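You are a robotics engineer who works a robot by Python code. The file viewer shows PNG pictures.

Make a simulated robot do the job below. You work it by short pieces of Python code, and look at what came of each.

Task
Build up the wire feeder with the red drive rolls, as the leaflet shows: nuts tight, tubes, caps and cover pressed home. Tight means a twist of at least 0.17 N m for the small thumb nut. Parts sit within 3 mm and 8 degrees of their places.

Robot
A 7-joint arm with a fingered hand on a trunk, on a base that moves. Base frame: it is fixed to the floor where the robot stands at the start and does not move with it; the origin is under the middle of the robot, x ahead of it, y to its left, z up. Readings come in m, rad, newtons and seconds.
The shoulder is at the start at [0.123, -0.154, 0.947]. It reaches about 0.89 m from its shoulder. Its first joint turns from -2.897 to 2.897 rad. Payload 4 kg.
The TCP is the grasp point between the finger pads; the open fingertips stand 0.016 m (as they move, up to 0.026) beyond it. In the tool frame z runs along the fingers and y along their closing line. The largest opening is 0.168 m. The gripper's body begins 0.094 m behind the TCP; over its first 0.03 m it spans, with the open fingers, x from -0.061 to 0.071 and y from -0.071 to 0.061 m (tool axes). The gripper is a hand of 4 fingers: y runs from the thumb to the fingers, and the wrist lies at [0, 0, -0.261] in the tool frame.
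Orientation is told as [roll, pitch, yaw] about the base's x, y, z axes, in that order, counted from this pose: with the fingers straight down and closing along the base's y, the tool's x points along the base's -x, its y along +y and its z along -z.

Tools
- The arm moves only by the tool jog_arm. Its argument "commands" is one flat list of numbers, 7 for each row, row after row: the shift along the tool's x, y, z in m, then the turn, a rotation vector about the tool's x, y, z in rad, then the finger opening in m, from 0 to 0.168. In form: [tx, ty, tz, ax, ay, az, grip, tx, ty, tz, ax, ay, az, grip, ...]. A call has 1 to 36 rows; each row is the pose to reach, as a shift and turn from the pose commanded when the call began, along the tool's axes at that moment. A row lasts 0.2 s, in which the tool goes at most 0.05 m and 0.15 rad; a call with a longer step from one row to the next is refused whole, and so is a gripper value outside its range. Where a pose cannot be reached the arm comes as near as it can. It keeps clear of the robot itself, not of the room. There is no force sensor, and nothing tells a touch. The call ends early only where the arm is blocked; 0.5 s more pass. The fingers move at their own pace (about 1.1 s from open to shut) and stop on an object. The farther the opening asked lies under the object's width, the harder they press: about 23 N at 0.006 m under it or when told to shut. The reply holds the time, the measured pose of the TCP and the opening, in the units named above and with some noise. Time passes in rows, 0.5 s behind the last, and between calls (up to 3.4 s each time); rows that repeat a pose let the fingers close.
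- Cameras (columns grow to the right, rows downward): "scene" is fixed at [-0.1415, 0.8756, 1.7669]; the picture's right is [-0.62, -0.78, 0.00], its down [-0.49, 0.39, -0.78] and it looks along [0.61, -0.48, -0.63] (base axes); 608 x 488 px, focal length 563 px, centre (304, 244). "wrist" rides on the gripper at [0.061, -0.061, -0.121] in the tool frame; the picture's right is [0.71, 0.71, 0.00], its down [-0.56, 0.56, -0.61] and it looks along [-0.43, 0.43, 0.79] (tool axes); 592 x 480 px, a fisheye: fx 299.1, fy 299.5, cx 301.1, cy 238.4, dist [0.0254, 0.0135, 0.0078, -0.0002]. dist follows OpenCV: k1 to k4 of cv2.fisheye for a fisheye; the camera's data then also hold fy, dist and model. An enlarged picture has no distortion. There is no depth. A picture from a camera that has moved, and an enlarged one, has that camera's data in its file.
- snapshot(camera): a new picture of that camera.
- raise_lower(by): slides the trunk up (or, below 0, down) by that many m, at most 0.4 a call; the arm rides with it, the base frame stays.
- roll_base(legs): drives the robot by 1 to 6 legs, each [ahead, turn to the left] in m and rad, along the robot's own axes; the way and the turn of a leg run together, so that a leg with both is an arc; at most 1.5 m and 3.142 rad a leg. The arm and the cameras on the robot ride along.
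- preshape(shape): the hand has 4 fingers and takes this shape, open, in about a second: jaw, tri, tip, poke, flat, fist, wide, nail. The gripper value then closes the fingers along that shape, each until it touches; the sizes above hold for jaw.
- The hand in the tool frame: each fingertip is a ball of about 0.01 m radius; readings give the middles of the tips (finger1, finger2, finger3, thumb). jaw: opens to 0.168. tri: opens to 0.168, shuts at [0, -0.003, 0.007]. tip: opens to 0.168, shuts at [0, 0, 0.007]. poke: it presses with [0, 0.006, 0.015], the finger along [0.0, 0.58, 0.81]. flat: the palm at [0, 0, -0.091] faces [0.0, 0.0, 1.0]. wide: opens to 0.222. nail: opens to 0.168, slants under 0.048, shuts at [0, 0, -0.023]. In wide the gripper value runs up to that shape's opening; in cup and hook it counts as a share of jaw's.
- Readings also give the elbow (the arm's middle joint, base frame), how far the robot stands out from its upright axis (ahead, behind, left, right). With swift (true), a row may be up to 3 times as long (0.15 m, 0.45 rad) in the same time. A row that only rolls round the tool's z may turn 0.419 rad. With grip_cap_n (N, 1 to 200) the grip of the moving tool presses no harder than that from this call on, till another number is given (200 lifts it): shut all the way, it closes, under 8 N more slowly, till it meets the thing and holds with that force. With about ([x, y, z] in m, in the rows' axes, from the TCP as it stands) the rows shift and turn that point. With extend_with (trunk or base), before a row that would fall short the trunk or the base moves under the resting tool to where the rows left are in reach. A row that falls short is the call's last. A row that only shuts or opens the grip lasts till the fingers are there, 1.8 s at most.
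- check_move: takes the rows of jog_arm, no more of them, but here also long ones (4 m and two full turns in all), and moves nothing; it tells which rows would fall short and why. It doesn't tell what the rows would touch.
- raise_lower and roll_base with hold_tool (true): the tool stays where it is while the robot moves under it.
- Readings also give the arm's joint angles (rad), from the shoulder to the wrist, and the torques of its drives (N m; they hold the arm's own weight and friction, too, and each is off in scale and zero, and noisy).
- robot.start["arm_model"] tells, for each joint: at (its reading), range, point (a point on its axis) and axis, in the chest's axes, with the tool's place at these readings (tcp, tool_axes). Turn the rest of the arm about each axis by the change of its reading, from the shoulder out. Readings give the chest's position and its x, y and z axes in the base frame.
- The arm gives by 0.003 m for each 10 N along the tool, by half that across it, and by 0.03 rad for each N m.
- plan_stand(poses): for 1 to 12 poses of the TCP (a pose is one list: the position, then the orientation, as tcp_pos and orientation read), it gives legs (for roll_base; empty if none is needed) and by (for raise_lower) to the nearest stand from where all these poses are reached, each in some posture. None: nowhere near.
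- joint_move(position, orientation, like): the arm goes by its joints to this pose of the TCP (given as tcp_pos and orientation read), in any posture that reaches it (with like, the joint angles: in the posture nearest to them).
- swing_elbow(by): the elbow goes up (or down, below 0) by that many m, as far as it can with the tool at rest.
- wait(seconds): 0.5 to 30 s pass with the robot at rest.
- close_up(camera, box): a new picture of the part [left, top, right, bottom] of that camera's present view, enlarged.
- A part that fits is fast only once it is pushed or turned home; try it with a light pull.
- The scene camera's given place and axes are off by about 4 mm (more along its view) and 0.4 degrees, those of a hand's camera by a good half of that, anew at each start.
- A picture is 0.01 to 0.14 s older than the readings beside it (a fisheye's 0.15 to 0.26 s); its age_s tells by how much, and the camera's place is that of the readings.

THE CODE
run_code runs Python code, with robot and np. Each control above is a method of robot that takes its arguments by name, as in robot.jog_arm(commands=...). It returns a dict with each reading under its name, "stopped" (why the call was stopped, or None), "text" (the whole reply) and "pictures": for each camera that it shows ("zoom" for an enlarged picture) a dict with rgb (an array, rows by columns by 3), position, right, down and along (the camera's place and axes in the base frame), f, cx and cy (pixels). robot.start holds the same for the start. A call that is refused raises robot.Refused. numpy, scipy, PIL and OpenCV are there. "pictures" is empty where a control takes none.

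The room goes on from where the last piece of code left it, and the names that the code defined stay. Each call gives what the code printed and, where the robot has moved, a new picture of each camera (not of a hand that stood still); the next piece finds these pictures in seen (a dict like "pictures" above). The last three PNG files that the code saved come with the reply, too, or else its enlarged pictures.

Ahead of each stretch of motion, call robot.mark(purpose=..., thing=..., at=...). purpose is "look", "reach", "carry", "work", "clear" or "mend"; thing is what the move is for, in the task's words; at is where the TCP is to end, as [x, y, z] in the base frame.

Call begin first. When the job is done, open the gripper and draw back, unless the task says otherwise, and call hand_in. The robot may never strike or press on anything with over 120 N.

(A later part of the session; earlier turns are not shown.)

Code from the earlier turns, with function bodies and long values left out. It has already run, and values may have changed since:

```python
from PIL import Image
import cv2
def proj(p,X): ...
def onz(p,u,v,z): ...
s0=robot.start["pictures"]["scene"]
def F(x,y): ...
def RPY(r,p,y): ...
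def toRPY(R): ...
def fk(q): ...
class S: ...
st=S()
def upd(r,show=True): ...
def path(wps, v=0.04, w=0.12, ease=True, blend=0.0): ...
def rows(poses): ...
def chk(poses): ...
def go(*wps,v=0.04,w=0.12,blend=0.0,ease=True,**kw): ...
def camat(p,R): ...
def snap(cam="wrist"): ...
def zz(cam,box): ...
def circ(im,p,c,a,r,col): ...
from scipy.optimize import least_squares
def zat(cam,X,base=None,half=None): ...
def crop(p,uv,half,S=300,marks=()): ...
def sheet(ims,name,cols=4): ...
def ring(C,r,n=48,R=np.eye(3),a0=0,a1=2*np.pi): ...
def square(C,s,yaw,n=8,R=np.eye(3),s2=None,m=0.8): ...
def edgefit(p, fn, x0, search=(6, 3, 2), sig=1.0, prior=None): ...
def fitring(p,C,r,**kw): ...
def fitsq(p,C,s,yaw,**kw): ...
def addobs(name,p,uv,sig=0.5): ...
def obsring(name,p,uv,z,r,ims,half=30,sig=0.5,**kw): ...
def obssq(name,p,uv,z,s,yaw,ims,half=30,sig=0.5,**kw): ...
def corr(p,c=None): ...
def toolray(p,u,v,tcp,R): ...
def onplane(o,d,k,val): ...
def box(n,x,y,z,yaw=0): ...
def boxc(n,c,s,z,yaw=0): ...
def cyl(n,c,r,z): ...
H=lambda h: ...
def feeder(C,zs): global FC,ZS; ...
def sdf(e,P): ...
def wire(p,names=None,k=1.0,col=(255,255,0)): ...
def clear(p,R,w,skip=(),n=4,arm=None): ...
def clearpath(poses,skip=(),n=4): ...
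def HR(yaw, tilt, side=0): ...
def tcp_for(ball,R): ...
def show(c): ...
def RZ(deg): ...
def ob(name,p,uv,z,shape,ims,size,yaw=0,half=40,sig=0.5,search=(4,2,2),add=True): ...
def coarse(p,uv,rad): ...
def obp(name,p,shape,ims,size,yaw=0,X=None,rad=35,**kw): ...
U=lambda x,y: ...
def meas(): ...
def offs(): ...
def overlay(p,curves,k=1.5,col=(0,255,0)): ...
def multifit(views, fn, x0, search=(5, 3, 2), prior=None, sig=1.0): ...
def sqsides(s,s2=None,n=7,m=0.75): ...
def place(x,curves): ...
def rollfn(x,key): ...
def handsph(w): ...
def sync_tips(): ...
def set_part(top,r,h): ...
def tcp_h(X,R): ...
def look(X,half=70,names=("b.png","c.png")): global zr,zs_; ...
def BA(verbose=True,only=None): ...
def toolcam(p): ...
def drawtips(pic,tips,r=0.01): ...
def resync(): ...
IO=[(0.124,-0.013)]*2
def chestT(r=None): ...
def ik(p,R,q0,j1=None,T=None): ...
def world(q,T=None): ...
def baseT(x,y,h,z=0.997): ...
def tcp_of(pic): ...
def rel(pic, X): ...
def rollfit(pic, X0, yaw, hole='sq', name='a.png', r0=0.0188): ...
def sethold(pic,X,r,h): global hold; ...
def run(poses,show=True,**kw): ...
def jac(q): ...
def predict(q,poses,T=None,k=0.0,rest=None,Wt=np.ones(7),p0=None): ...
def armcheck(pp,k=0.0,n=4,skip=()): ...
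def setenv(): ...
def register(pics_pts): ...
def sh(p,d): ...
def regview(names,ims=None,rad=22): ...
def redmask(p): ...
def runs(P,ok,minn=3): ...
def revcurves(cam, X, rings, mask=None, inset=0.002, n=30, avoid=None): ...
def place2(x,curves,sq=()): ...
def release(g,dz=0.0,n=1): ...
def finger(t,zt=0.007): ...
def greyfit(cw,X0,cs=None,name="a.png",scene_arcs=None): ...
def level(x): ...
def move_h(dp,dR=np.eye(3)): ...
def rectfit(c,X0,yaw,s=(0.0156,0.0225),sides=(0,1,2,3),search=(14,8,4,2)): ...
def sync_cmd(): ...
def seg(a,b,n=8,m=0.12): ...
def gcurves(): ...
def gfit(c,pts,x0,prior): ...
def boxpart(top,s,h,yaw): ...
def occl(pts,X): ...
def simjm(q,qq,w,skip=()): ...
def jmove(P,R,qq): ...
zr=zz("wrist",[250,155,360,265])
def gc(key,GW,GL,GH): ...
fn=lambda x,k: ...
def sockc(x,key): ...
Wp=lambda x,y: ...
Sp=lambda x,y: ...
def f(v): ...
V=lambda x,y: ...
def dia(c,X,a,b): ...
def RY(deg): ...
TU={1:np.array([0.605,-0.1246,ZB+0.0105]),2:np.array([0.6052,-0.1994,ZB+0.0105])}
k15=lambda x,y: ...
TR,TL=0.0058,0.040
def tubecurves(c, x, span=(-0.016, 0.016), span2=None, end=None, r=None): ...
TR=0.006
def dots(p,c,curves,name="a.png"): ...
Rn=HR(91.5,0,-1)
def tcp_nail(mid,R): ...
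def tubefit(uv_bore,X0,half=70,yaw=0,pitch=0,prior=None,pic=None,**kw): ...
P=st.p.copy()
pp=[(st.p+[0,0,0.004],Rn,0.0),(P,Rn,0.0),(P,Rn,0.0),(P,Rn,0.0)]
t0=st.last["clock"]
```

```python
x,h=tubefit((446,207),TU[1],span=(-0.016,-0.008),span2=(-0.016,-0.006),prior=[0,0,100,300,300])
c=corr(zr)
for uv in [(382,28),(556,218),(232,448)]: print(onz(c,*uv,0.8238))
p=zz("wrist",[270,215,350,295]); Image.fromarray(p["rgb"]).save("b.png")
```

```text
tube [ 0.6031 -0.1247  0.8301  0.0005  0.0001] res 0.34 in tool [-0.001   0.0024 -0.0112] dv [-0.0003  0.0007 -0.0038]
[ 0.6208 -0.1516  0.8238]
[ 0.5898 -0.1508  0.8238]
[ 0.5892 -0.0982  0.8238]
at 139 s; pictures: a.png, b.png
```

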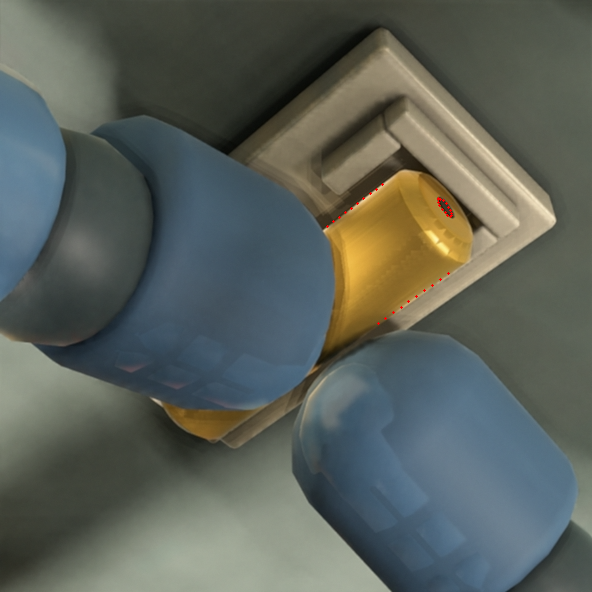

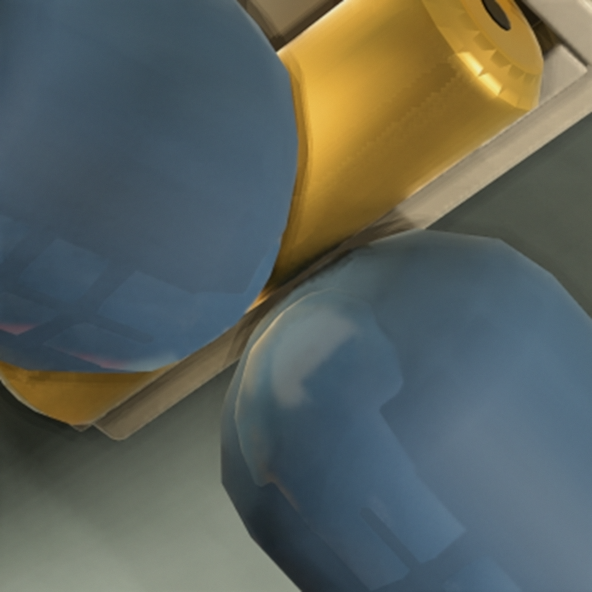

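```python
P=st.p.copy(); P[2]=0.8075
pp=[(st.p+[0,0,-0.004],Rn,0.0),(P,Rn,0.0),(P,Rn,0.0)]
robot.mark(purpose="mend",thing="first brass tube",at=[float(v) for v in P])
t0=st.last["clock"]; run(pp); print(len(pp),st.last["clock"]-t0)
look(TU[1],70)
```

```text
stopped None | tcp [ 0.6069 -0.1249  0.8176] rpy [-0.021, 0.003, 1.598] w 0.0068 | err mm [ 1.5 -0.  10.1] rot [-0.003 -0.004  0.001]
  q [1.857, 0.667, 0.579, 1.541, -0.033, 1.007, 2.18] tau [1.82, 1.01, -4.04, -0.45, 0.69, -0.42, -0.11] elbow [0.4446, 0.0906, 1.1978] chest [0.1906, 0.2213, 0.9981]
  tips [[0.1189, -0.0003, -0.0089], [-0.0007, 0.013, -0.0258], [-0.1189, 0.001, -0.0089], [0.0002, -0.0102, -0.025]]
3 1.299999999999983
at 140 s; pictures: scene, wrist, b.png, c.png
```

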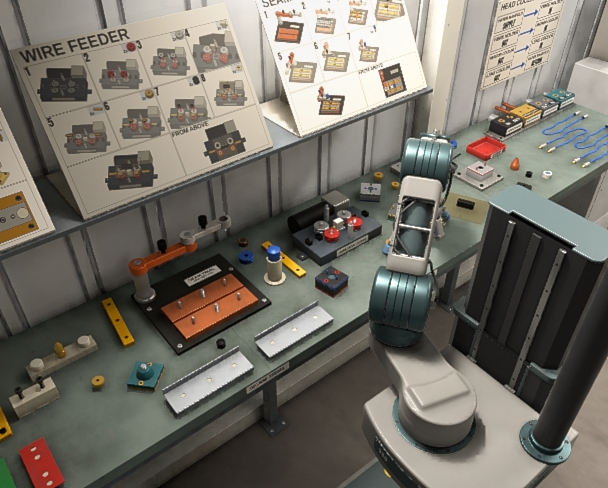

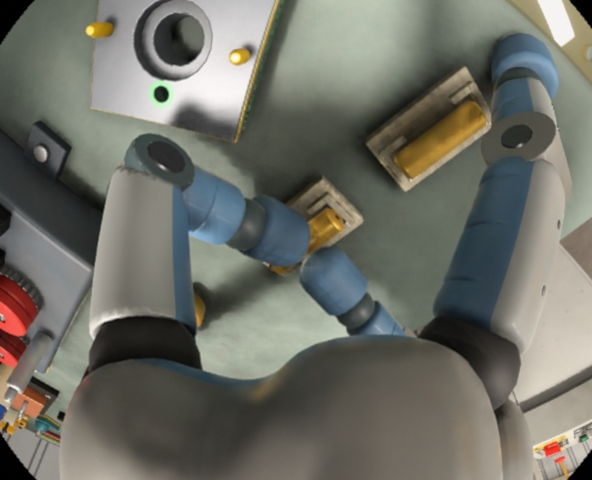

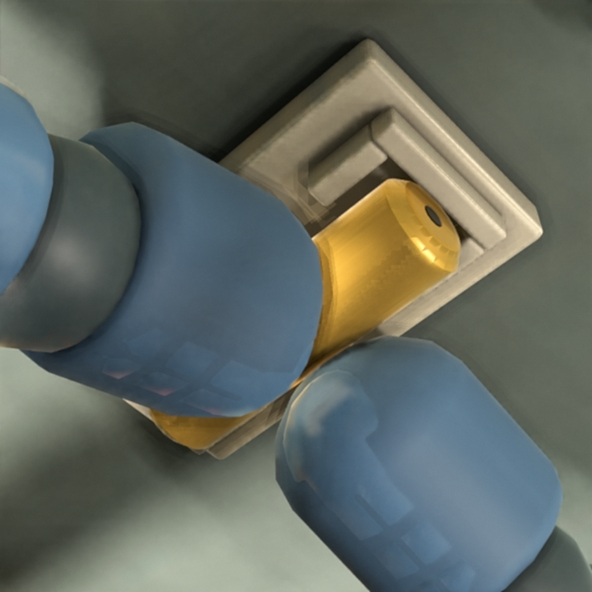

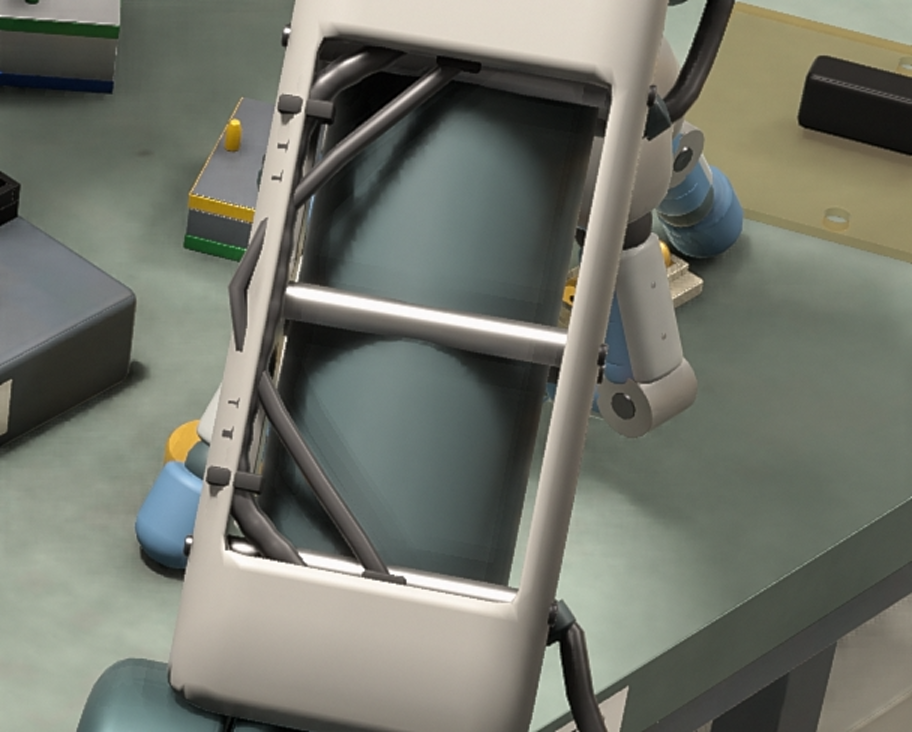

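```python
P=st.p.copy()
pp=[(np.r_[P[:2],z],Rn,0.0) for z in (0.814,0.820,0.826,0.833,0.838)]
robot.mark(purpose="carry",thing="first brass tube",at=[float(v) for v in pp[-1][0]])
t0=st.last["clock"]; run(pp); print(len(pp),st.last["clock"]-t0)
look(st.p+st.R@[0,0,-0.012],70)
```

```text
stopped None | tcp [ 0.6066 -0.1244  0.8374] rpy [-0.02, -0.002, 1.598] w 0.0 | err mm [ 1.2  0.5 -0.6] rot [ 0.002 -0.002  0.001]
  q [1.857, 0.667, 0.546, 1.52, -0.035, 1.066, 2.183] tau [-0.61, -0.69, -13.83, -6.4, -0.11, -0.06, -0.05] elbow [0.4466, 0.0961, 1.2023] chest [0.1908, 0.2197, 0.9959]
  tips [[0.1057, -0.0002, 0.0013], [-0.0004, 0.0096, -0.0246], [-0.103, 0.0012, 0.0016], [-0.0001, -0.0058, -0.024]]
5 2.200000000000017
at 142 s; pictures: scene, wrist, b.png, c.png
```

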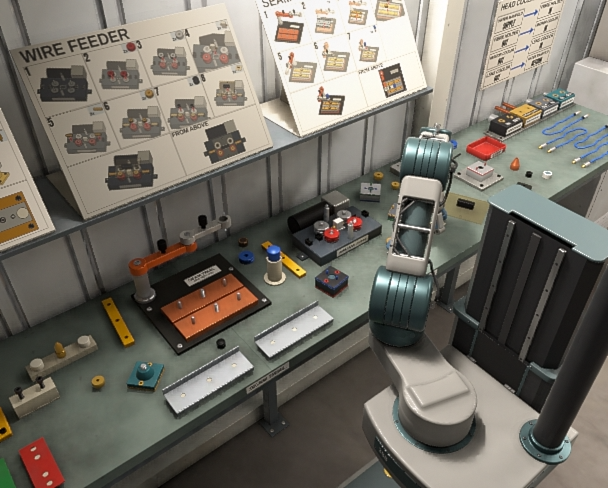

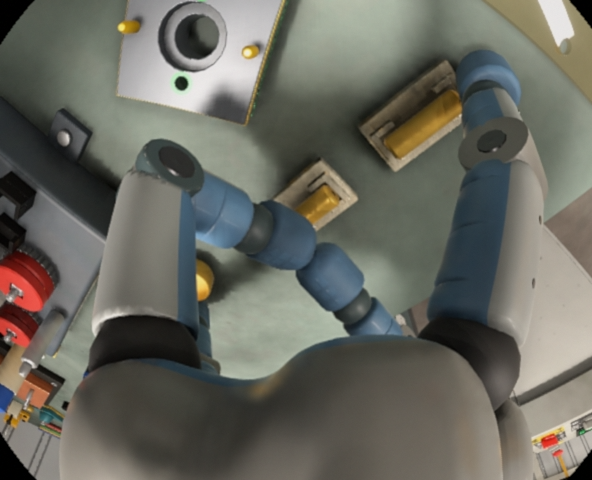

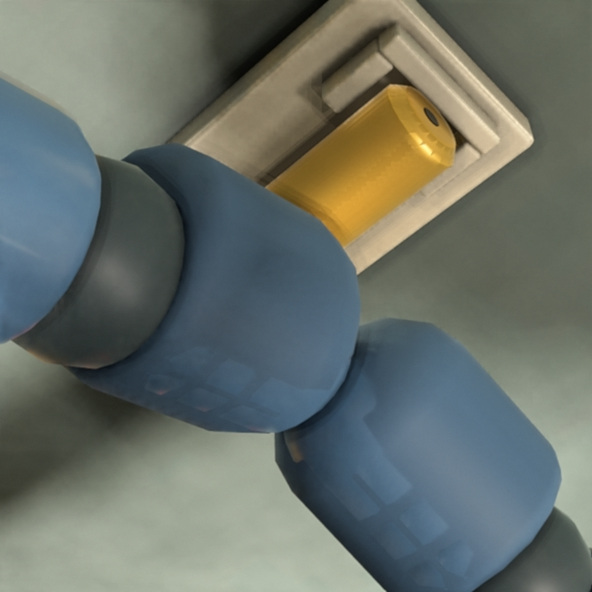

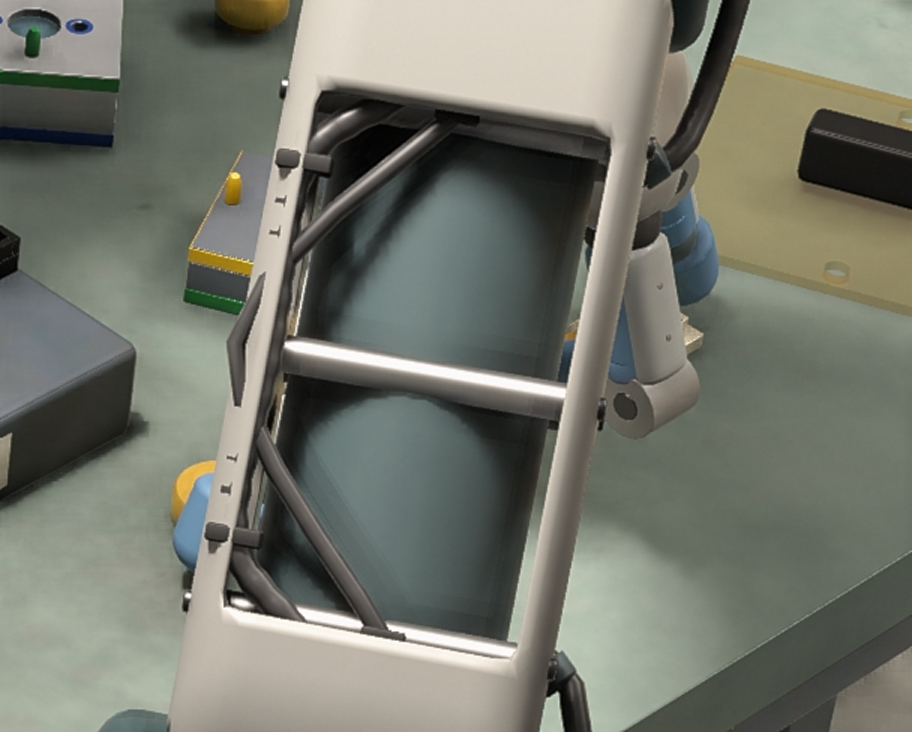

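```python
Rn=HR(91,0,0)
Pn=tcp_nail([0.6048,-0.1245,0.8385],Rn); print(Pn)
P=Pn+[0,0,0.022]
robot.mark(purpose="mend",thing="first brass tube",at=[float(v) for v in Pn])
pp=[(P,Rn,0.0),(P,Rn,0.019),(P,Rn,0.019)]
t0=st.last["clock"]; run(pp,grip_cap_n=3); print(len(pp),st.last["clock"]-t0)
look(TU[1],70)
```

```text
[ 0.6048 -0.1245  0.814 ]
stopped None | tcp [ 0.605  -0.1233  0.8359] rpy [-0.001, 0.001, 1.584] w 0.0184 | err mm [ 0.2  1.2 -0.1] rot [-0.001 -0.001 -0.004]
  q [1.852, 0.658, 0.555, 1.515, 0.003, 1.07, 2.175] tau [0.55, -0.3, -14.48, -7.07, 0.07, -0.06, -0.01] elbow [0.4463, 0.0946, 1.2015] chest [0.1909, 0.2197, 0.9958]
  tips [[0.1238, 0.0002, -0.0117], [-0.0008, 0.019, -0.0238], [-0.1246, 0.0004, -0.0131], [0.0004, -0.019, -0.0234]]
3 1.6999999999999886
at 144 s; pictures: scene, wrist, b.png, c.png
```

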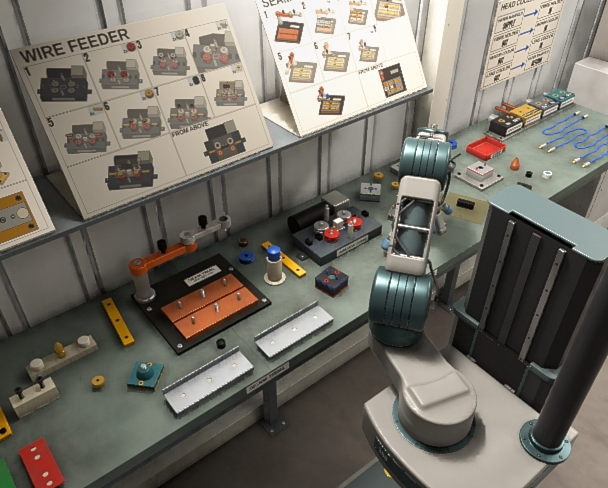

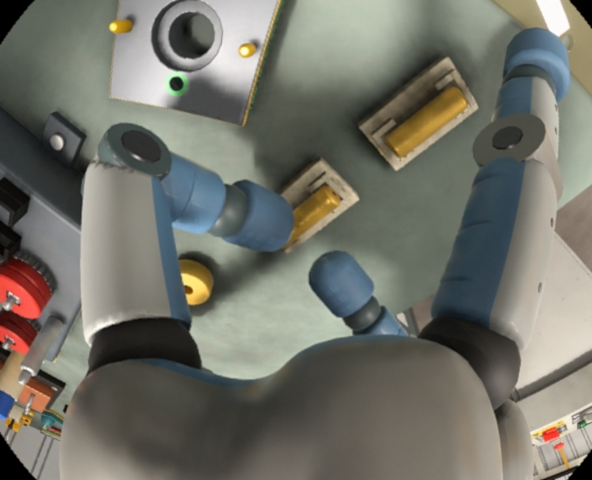

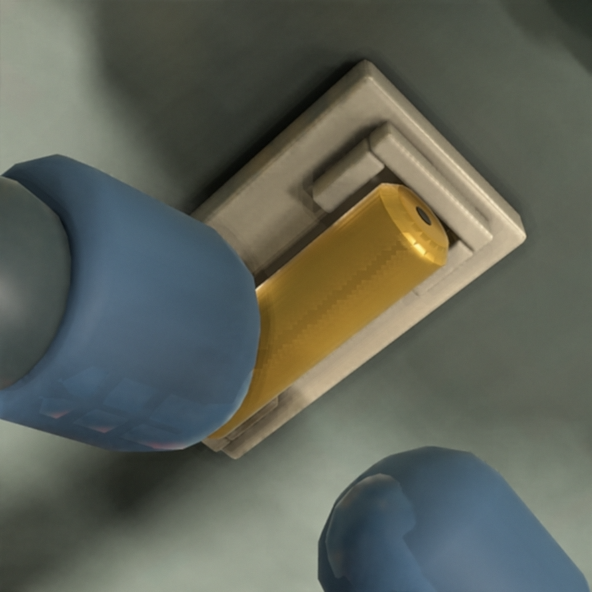

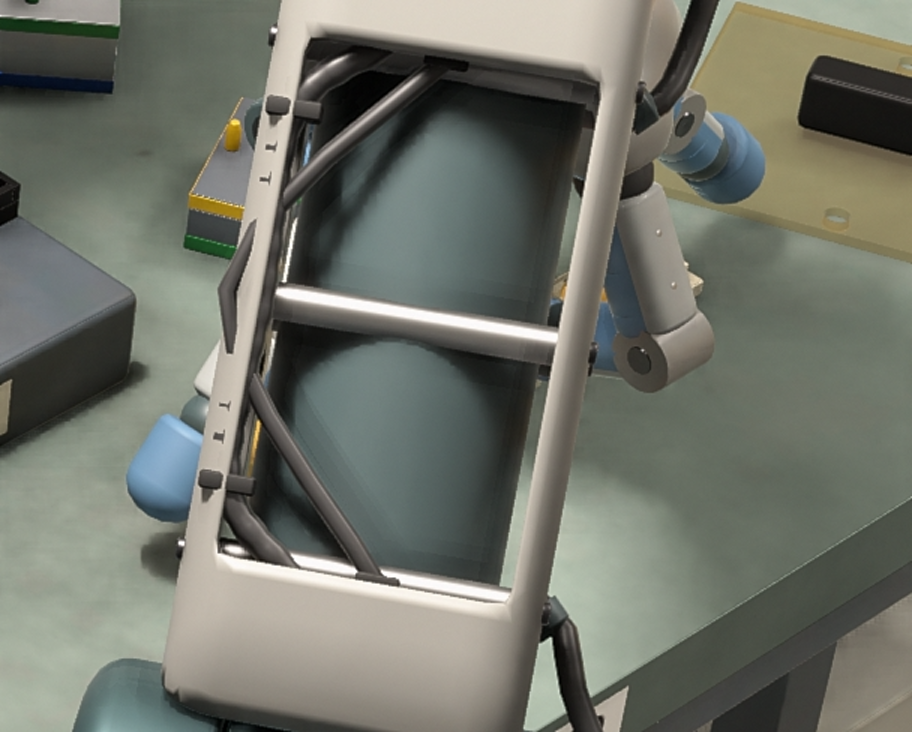

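```python
x,h=tubefit((423,215),TU[1],span=(-0.016,0.002),span2=(-0.016,0.006),prior=[0,0,1500,300,300])
print(st.p+st.R@h)
x,h=tubefit((423,215),TU[1],span=(-0.016,0.002),span2=(-0.016,0.006),prior=[0,0,100,300,300])
print(st.p+st.R@h)
```

```text
tube [ 0.6038 -0.1245  0.831   0.0092 -0.    ] res 0.16 in tool [0.0011 0.0006 0.0035] dv [ 0.0005 -0.0011  0.0015]
[ 0.6042 -0.1256  0.8325]
tube [ 0.6038 -0.1245  0.8311  0.0092 -0.    ] res 0.17 in tool [0.0011 0.0005 0.0034] dv [ 0.0005 -0.0011  0.0015]
[ 0.6043 -0.1256  0.8326]
at 144 s; pictures: a.png
```

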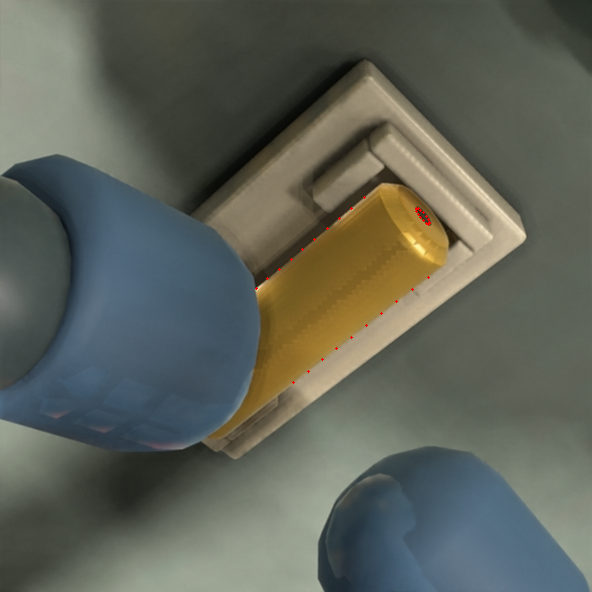

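```python
Pn=np.array([0.6046,-0.1249,0.8145])
pp=[(Pn+[0,0,d],Rn,0.019) for d in (0.017,0.009,0.003,0,0)]+[(Pn,Rn,0.0)]*3
robot.mark(purpose="mend",thing="first brass tube",at=[float(v) for v in Pn])
t0=st.last["clock"]; run(pp); print(len(pp),st.last["clock"]-t0)
look(TU[1],70)
```

```text
stopped None | tcp [ 0.6051 -0.127   0.8158] rpy [-0.002, 0.003, 1.584] w 0.0051 | err mm [ 0.5 -2.1  1.3] rot [-0.003 -0.002 -0.004]
  q [1.848, 0.667, 0.588, 1.531, 0.002, 1.021, 2.171] tau [0.42, -0.3, -12.3, -5.62, -0.04, 0.02, 0.01] elbow [0.4532, 0.0881, 1.1953] chest [0.1907, 0.2199, 0.9959]
  tips [[0.1223, 0.0, -0.0109], [-0.0005, 0.0127, -0.0237], [-0.1225, 0.0001, -0.0123], [-0.0008, -0.0118, -0.0239]]
8 2.5
at 146 s; pictures: scene, wrist, b.png, c.png
```

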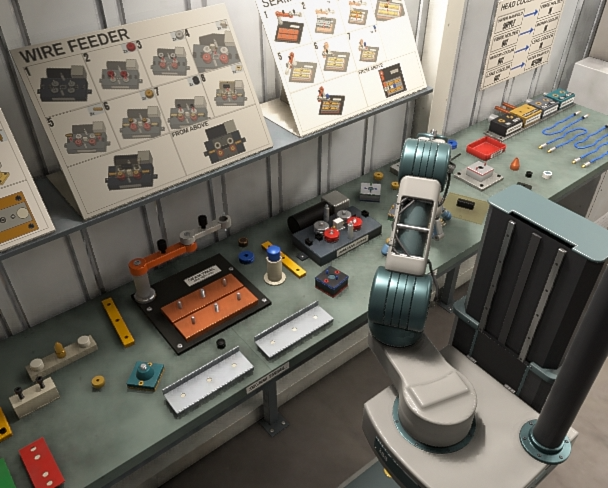

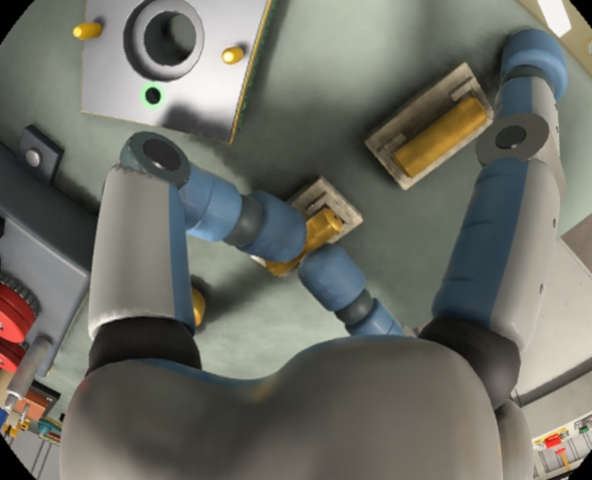

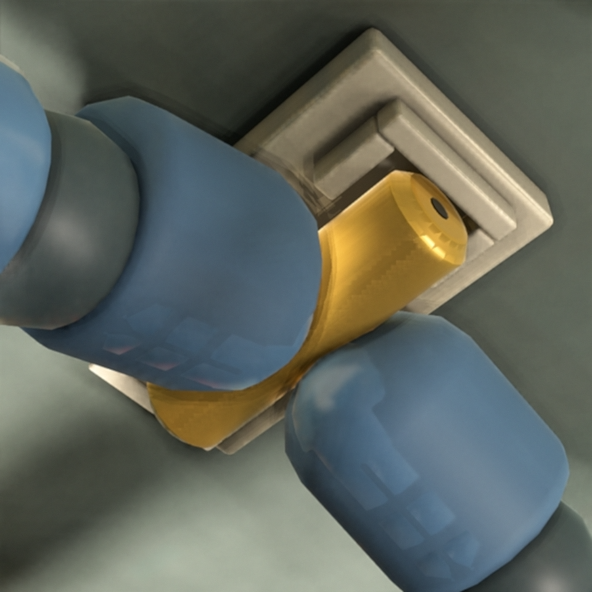

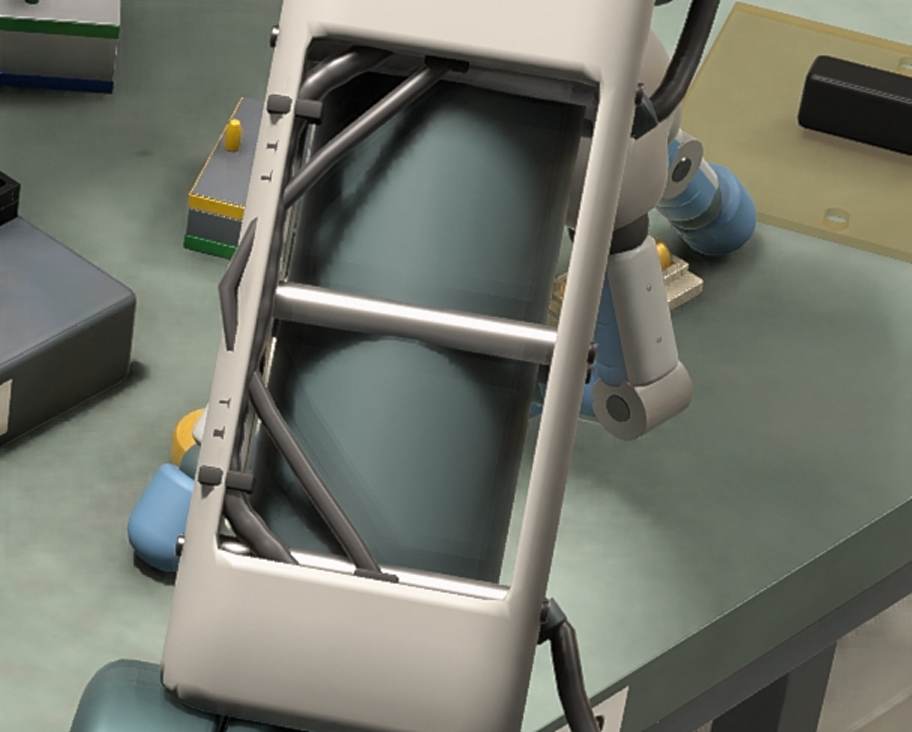

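```python
pp=[(Pn+[0,0,d],Rn,0.0) for d in (0.002,0.005,0.009,0.015,0.022)]
robot.mark(purpose="carry",thing="first brass tube",at=[float(v) for v in pp[-1][0]])
t0=st.last["clock"]; run(pp); print(len(pp),st.last["clock"]-t0)
look(st.p+st.R@[0,0,-0.015],70)
```

```text
stopped None | tcp [ 0.6041 -0.1257  0.8362] rpy [-0.001, 0.001, 1.584] w 0.004 | err mm [-0.5 -0.8 -0.3] rot [-0.001 -0.001 -0.004]
  q [1.85, 0.663, 0.557, 1.506, 0.003, 1.077, 2.171] tau [0.92, -0.54, -14.1, -7.34, 0.07, 0.04, -0.01] elbow [0.4508, 0.095, 1.1999] chest [0.1909, 0.2197, 0.9958]
  tips [[0.113, -0.0003, -0.0029], [-0.0001, 0.0098, -0.0251], [-0.1118, -0.0003, -0.003], [-0.0008, -0.0118, -0.0239]]
5 1.5
at 147 s; pictures: scene, wrist, b.png, c.png
```

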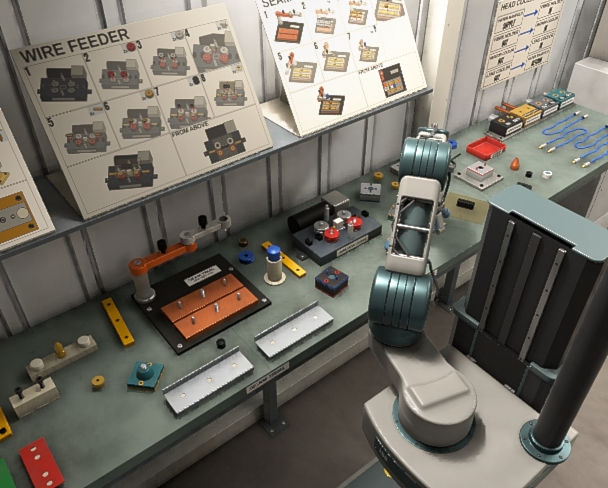

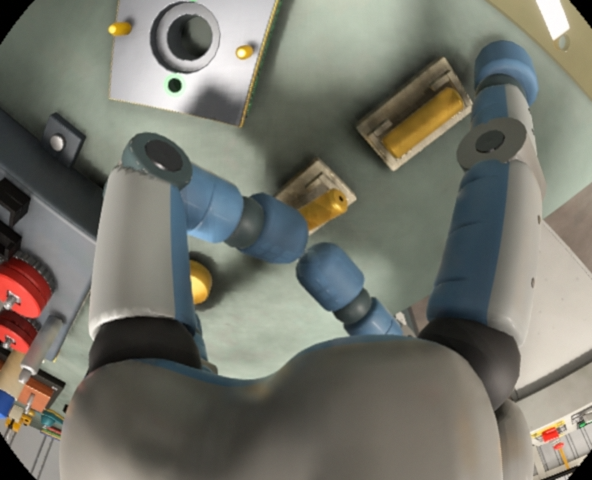

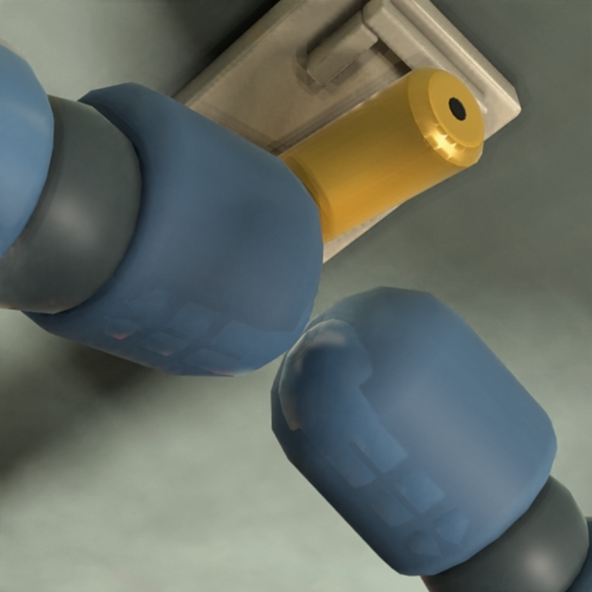

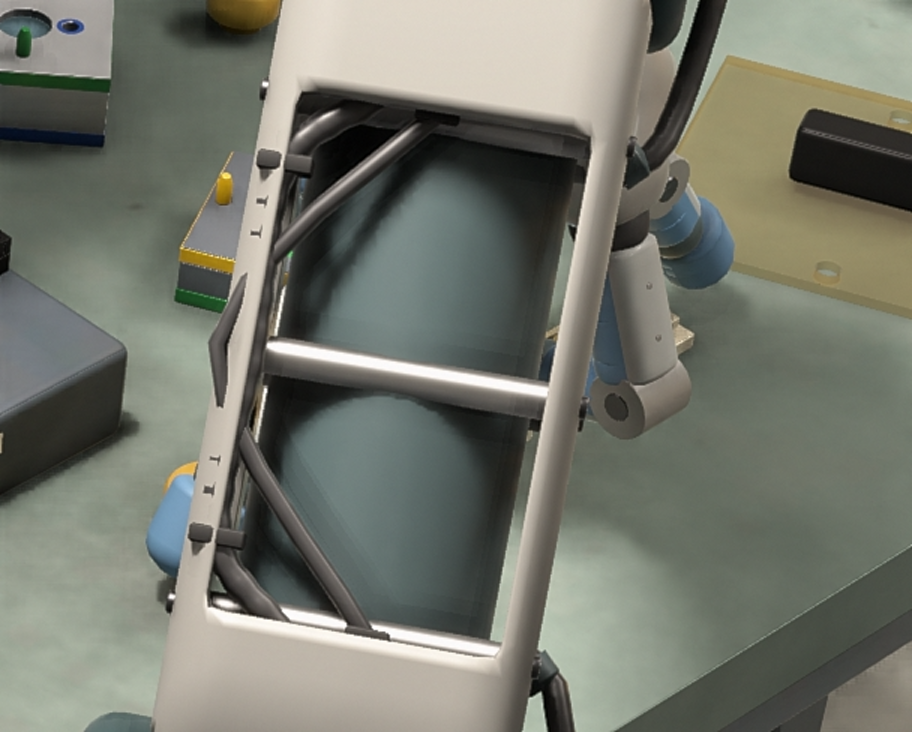

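```python
p=zr; c=corr(p)
def linefit(c,uvb,L1,L2,x0):
    def res(x):
        cur=tubecurves(c,x,span=(-0.02,0.02)); r=[]
        b=proj(c,cur[2]).mean(0); r+=list((b-uvb))
        A=[proj(c,cur[0]),proj(c,cur[1])]
        for L in (L1,L2):
            for q in L:
                ds=[]
                for a in A:
                    t=(a[-1]-a[0]); t/=np.linalg.norm(t); ds.append((np.array(q)-a[0])@[-t[1],t[0]])
                r.append(min(ds,key=abs))
        return np.array(r)
    so=least_squares(res,x0,x_scale=[1e-3,1e-3,1e-3,0.05,0.05]); return so.x,so.fun
x,f=linefit(c,(457,108),[(281,158),(412,70)],[(328,243),(470,168)],np.r_[0.604,-0.125,0.836,0,-0.3]); print(x,f)
x,er=multifit([(c,0,1.0)],lambda x,k: tubecurves(c,x,span=(-0.018,-0.003)),x,search=(4,3,2),prior=[0,0,10,1,1]); print(x,er)
pv,Rv=tcp_of(p); print(Rv.T@(x[:3]-pv)); dots(p,c,tubecurves(c,x,span=(-0.02,0.02)))
p2=zz("wrist",[290,175,370,255]); Image.fromarray(p2["rgb"]).save("b.png")
```

```text
[ 0.6038 -0.1333  0.8357  0.1829 -0.4999] [ 0.4279  0.711   0.044  -0.4573  0.0432 -0.4595]
[ 0.6031 -0.1315  0.834   0.1255 -0.4157] 0.26409519034785545
[0.0065 0.0017 0.0014]
at 147 s; pictures: a.png, b.png
```

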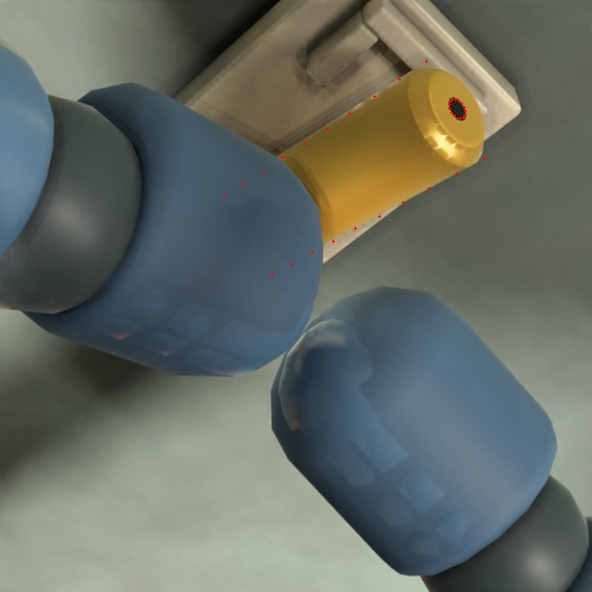

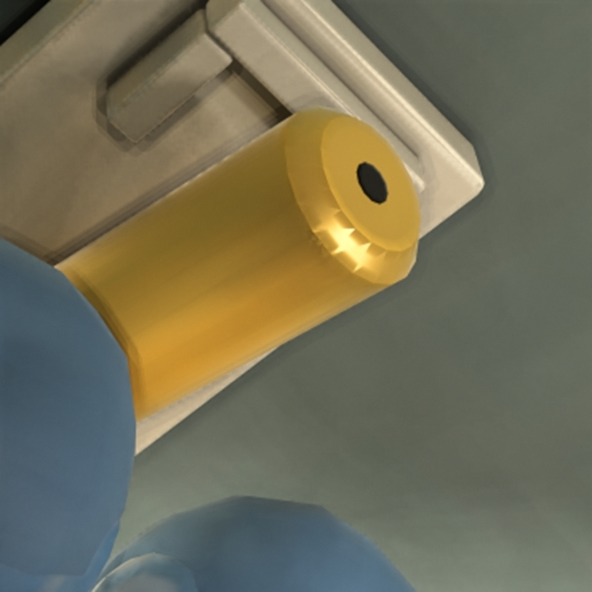

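```python
c2=corr(p2)
def axis_of(x): return RZ(np.degrees(x[3]))@np.array([0,np.cos(x[4]),np.sin(x[4])])
def endcurves(c,x,rin=0.0046,ch=0.0014):
    ax=axis_of(x); v=c["position"]-x[:3]; e=np.sign(v@ax); v=v-(v@ax)*ax; v/=np.linalg.norm(v); n=np.cross(ax,v)
    t=np.linspace(0,2*np.pi,40); t2=np.linspace(-1.3,1.3,16)
    return [x[:3]+e*TL/2*ax+rin*(np.outer(np.cos(t),v)+np.outer(np.sin(t),n)), x[:3]+e*(TL/2-ch)*ax+TR*(np.outer(np.cos(t2),v)+np.outer(np.sin(t2),n))]
for x0 in (x,np.r_[0.6038,-0.1333,0.8357,0.1829,-0.4999]):
    fn=lambda x,k: tubecurves(c2,x,span=(-0.018,-0.003))+endcurves(c2,x,x[5],x[6])
    xx,er=multifit([(c2,0,1.0)],fn,np.r_[x0,0.0046,0.0014],search=(10,6,4,3,2),prior=[0,0,10,1,1,100,100]); print(xx,er)
dots(p2,c2,fn(xx,0)+tubecurves(c2,xx,span=(-0.02,0.02))[:2])
print(xx[:3]+0.02*axis_of(xx),xx[:3]-0.02*axis_of(xx))
w=snap(); Image.fromarray(cv2.resize(w["rgb"][130:330,230:430],None,fx=3,fy=3,interpolation=cv2.INTER_CUBIC)).save("b.png")
ps=zat("scene",np.array([0.605,-0.125,0.835]),corr(s0)); Image.fromarray(cv2.resize(ps["rgb"][150:350,250:450],None,fx=4,fy=4,interpolation=cv2.INTER_CUBIC)).save("c.png")
```

```text
[ 0.6044 -0.1319  0.8359  0.1033 -0.4146  0.0044  0.0009] 0.7326842159267339
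[ 0.6044 -0.1319  0.8358  0.1051 -0.4176  0.0044  0.0009] 0.8430789110399864
[ 0.6025 -0.1138  0.8277] [ 0.6063 -0.1501  0.844 ]
at 147 s; pictures: a.png, b.png, c.png
```

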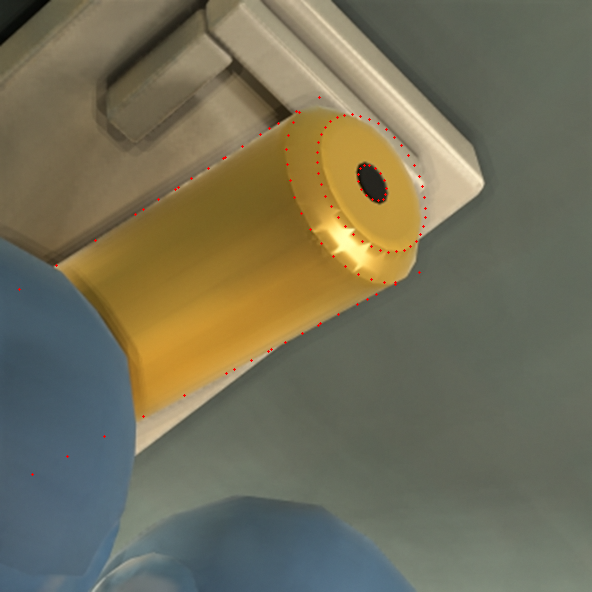

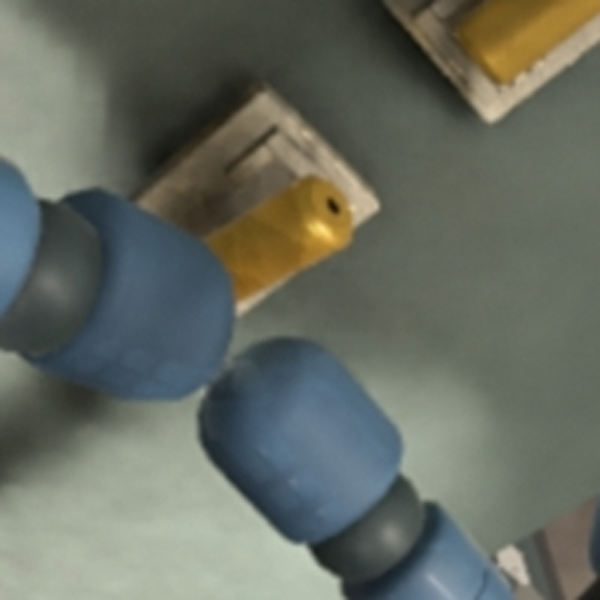

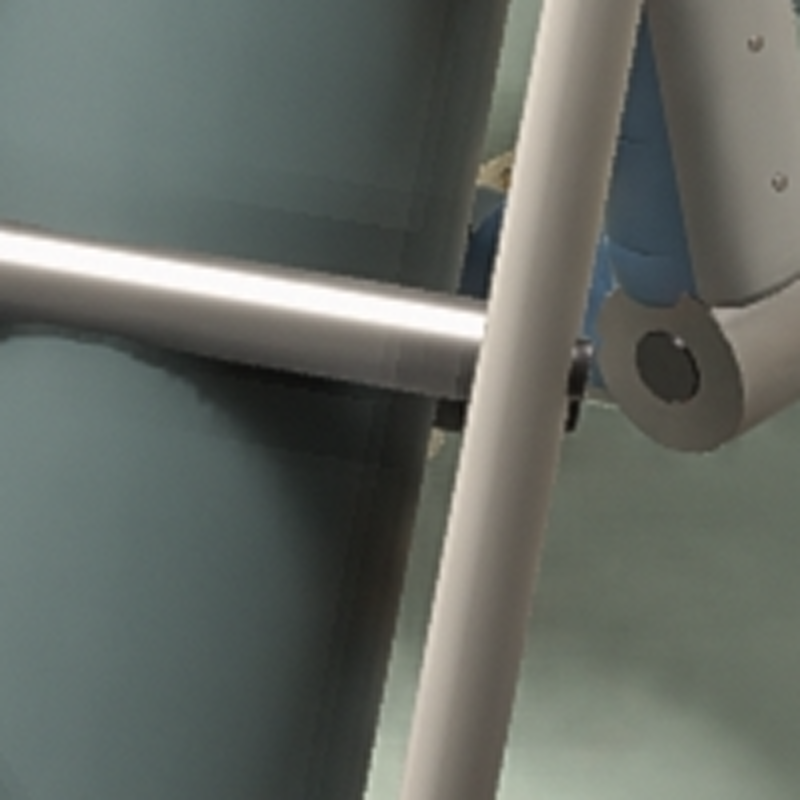

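```python
print(st.last["clock"]); r=robot.wait(seconds=0.5); upd(r); print(r["clock"])
look(st.p+st.R@[0,0,-0.005],70)
```

```text
147.5
stopped None | tcp [ 0.6041 -0.1257  0.8362] rpy [-0.001, 0.001, 1.584] w 0.0002 | err mm [-0.5 -0.8 -0.3] rot [-0.001 -0.001 -0.004]
  q [1.85, 0.661, 0.559, 1.506, 0.003, 1.077, 2.171] tau [0.43, -0.47, -14.26, -6.98, 0.04, -0.08, -0.04] elbow [0.4508, 0.095, 1.1999] chest [0.1909, 0.2197, 0.9958]
  tips [[0.1236, -0.0003, -0.0118], [-0.0003, 0.008, -0.0228], [-0.1221, -0.0002, -0.011], [-0.0006, -0.0092, -0.023]]
148.0
at 148 s; pictures: scene, wrist, b.png, c.png
```

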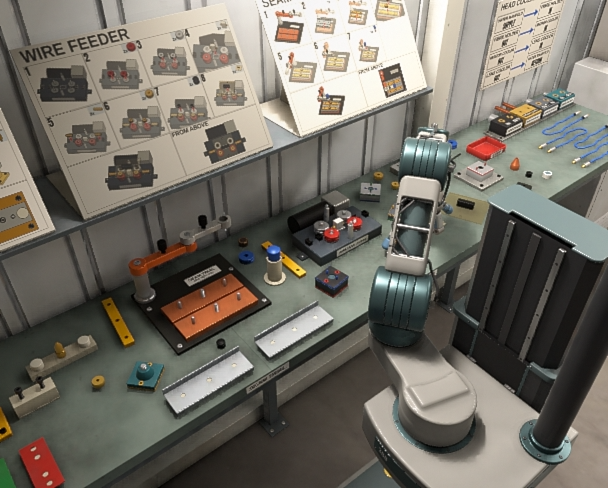

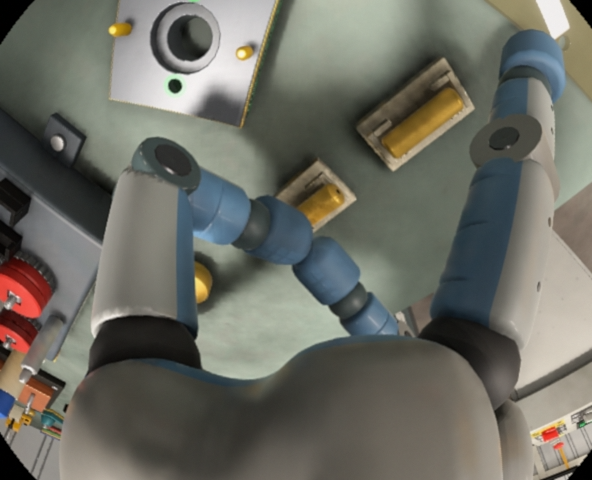

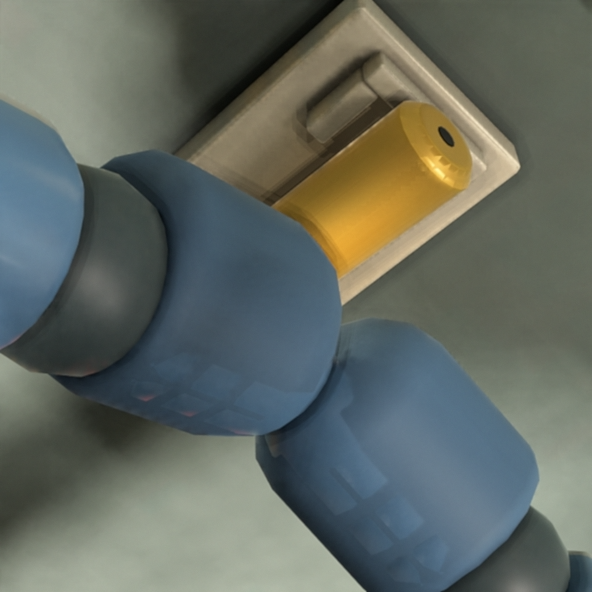

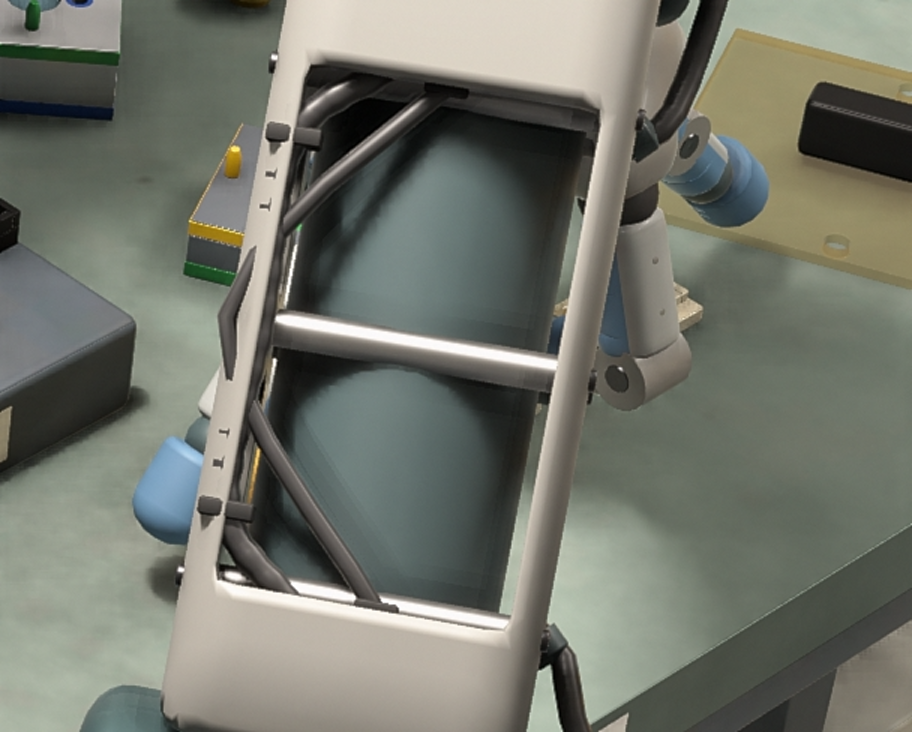

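```python
x1,h1=tubefit((447,137),[0.604,-0.129,0.8325],pitch=-0.09,span=(-0.016,-0.002),span2=(-0.016,-0.002),prior=[0,0,100,1,1]); print(st.p+st.R@h1)
Rg=HR(90,3.5)
P=np.array([0.6045,-0.1285,0.884])
pp=path([(P,Rg,0.0)],v=0.025); print(len(pp))
robot.mark(purpose="mend",thing="first brass tube",at=[float(v) for v in P])
run(pp,show=False)
r=robot.preshape(shape="tip"); st.g=0.168; st.tip=None; st.idle=IO; upd(r)
look(np.array([0.604,-0.129,0.8325]),45)
```

```text
tube [ 0.6046 -0.1298  0.8321  0.0752 -0.2008] res 0.14 in tool [0.0049 0.0003 0.0033] dv [-0.0002 -0.      0.0012]
[ 0.6044 -0.1298  0.8332]
2
stopped None | tcp [ 0.6045 -0.1275  0.8831] rpy [-0.002, -0.062, 1.566] w 0.1652 | err mm [ 0.   1.  -0.9] rot [ 0.001 -0.002 -0.005]
  q [1.951, 0.574, 0.529, 1.384, -0.119, 1.278, 2.29] tau [0.48, -0.43, -14.44, -7.13, -0.04, 0.03, -0.06] elbow [0.4385, 0.0838, 1.2041] chest [0.1909, 0.2197, 0.9955]
  tips [[0.1237, -0.0003, -0.0119], [-0.0003, 0.087, 0.009], [-0.1243, 0.0001, -0.0114], [0.0003, -0.0886, 0.008]]
at 150 s; pictures: scene, wrist, a.png, b.png, c.png
```

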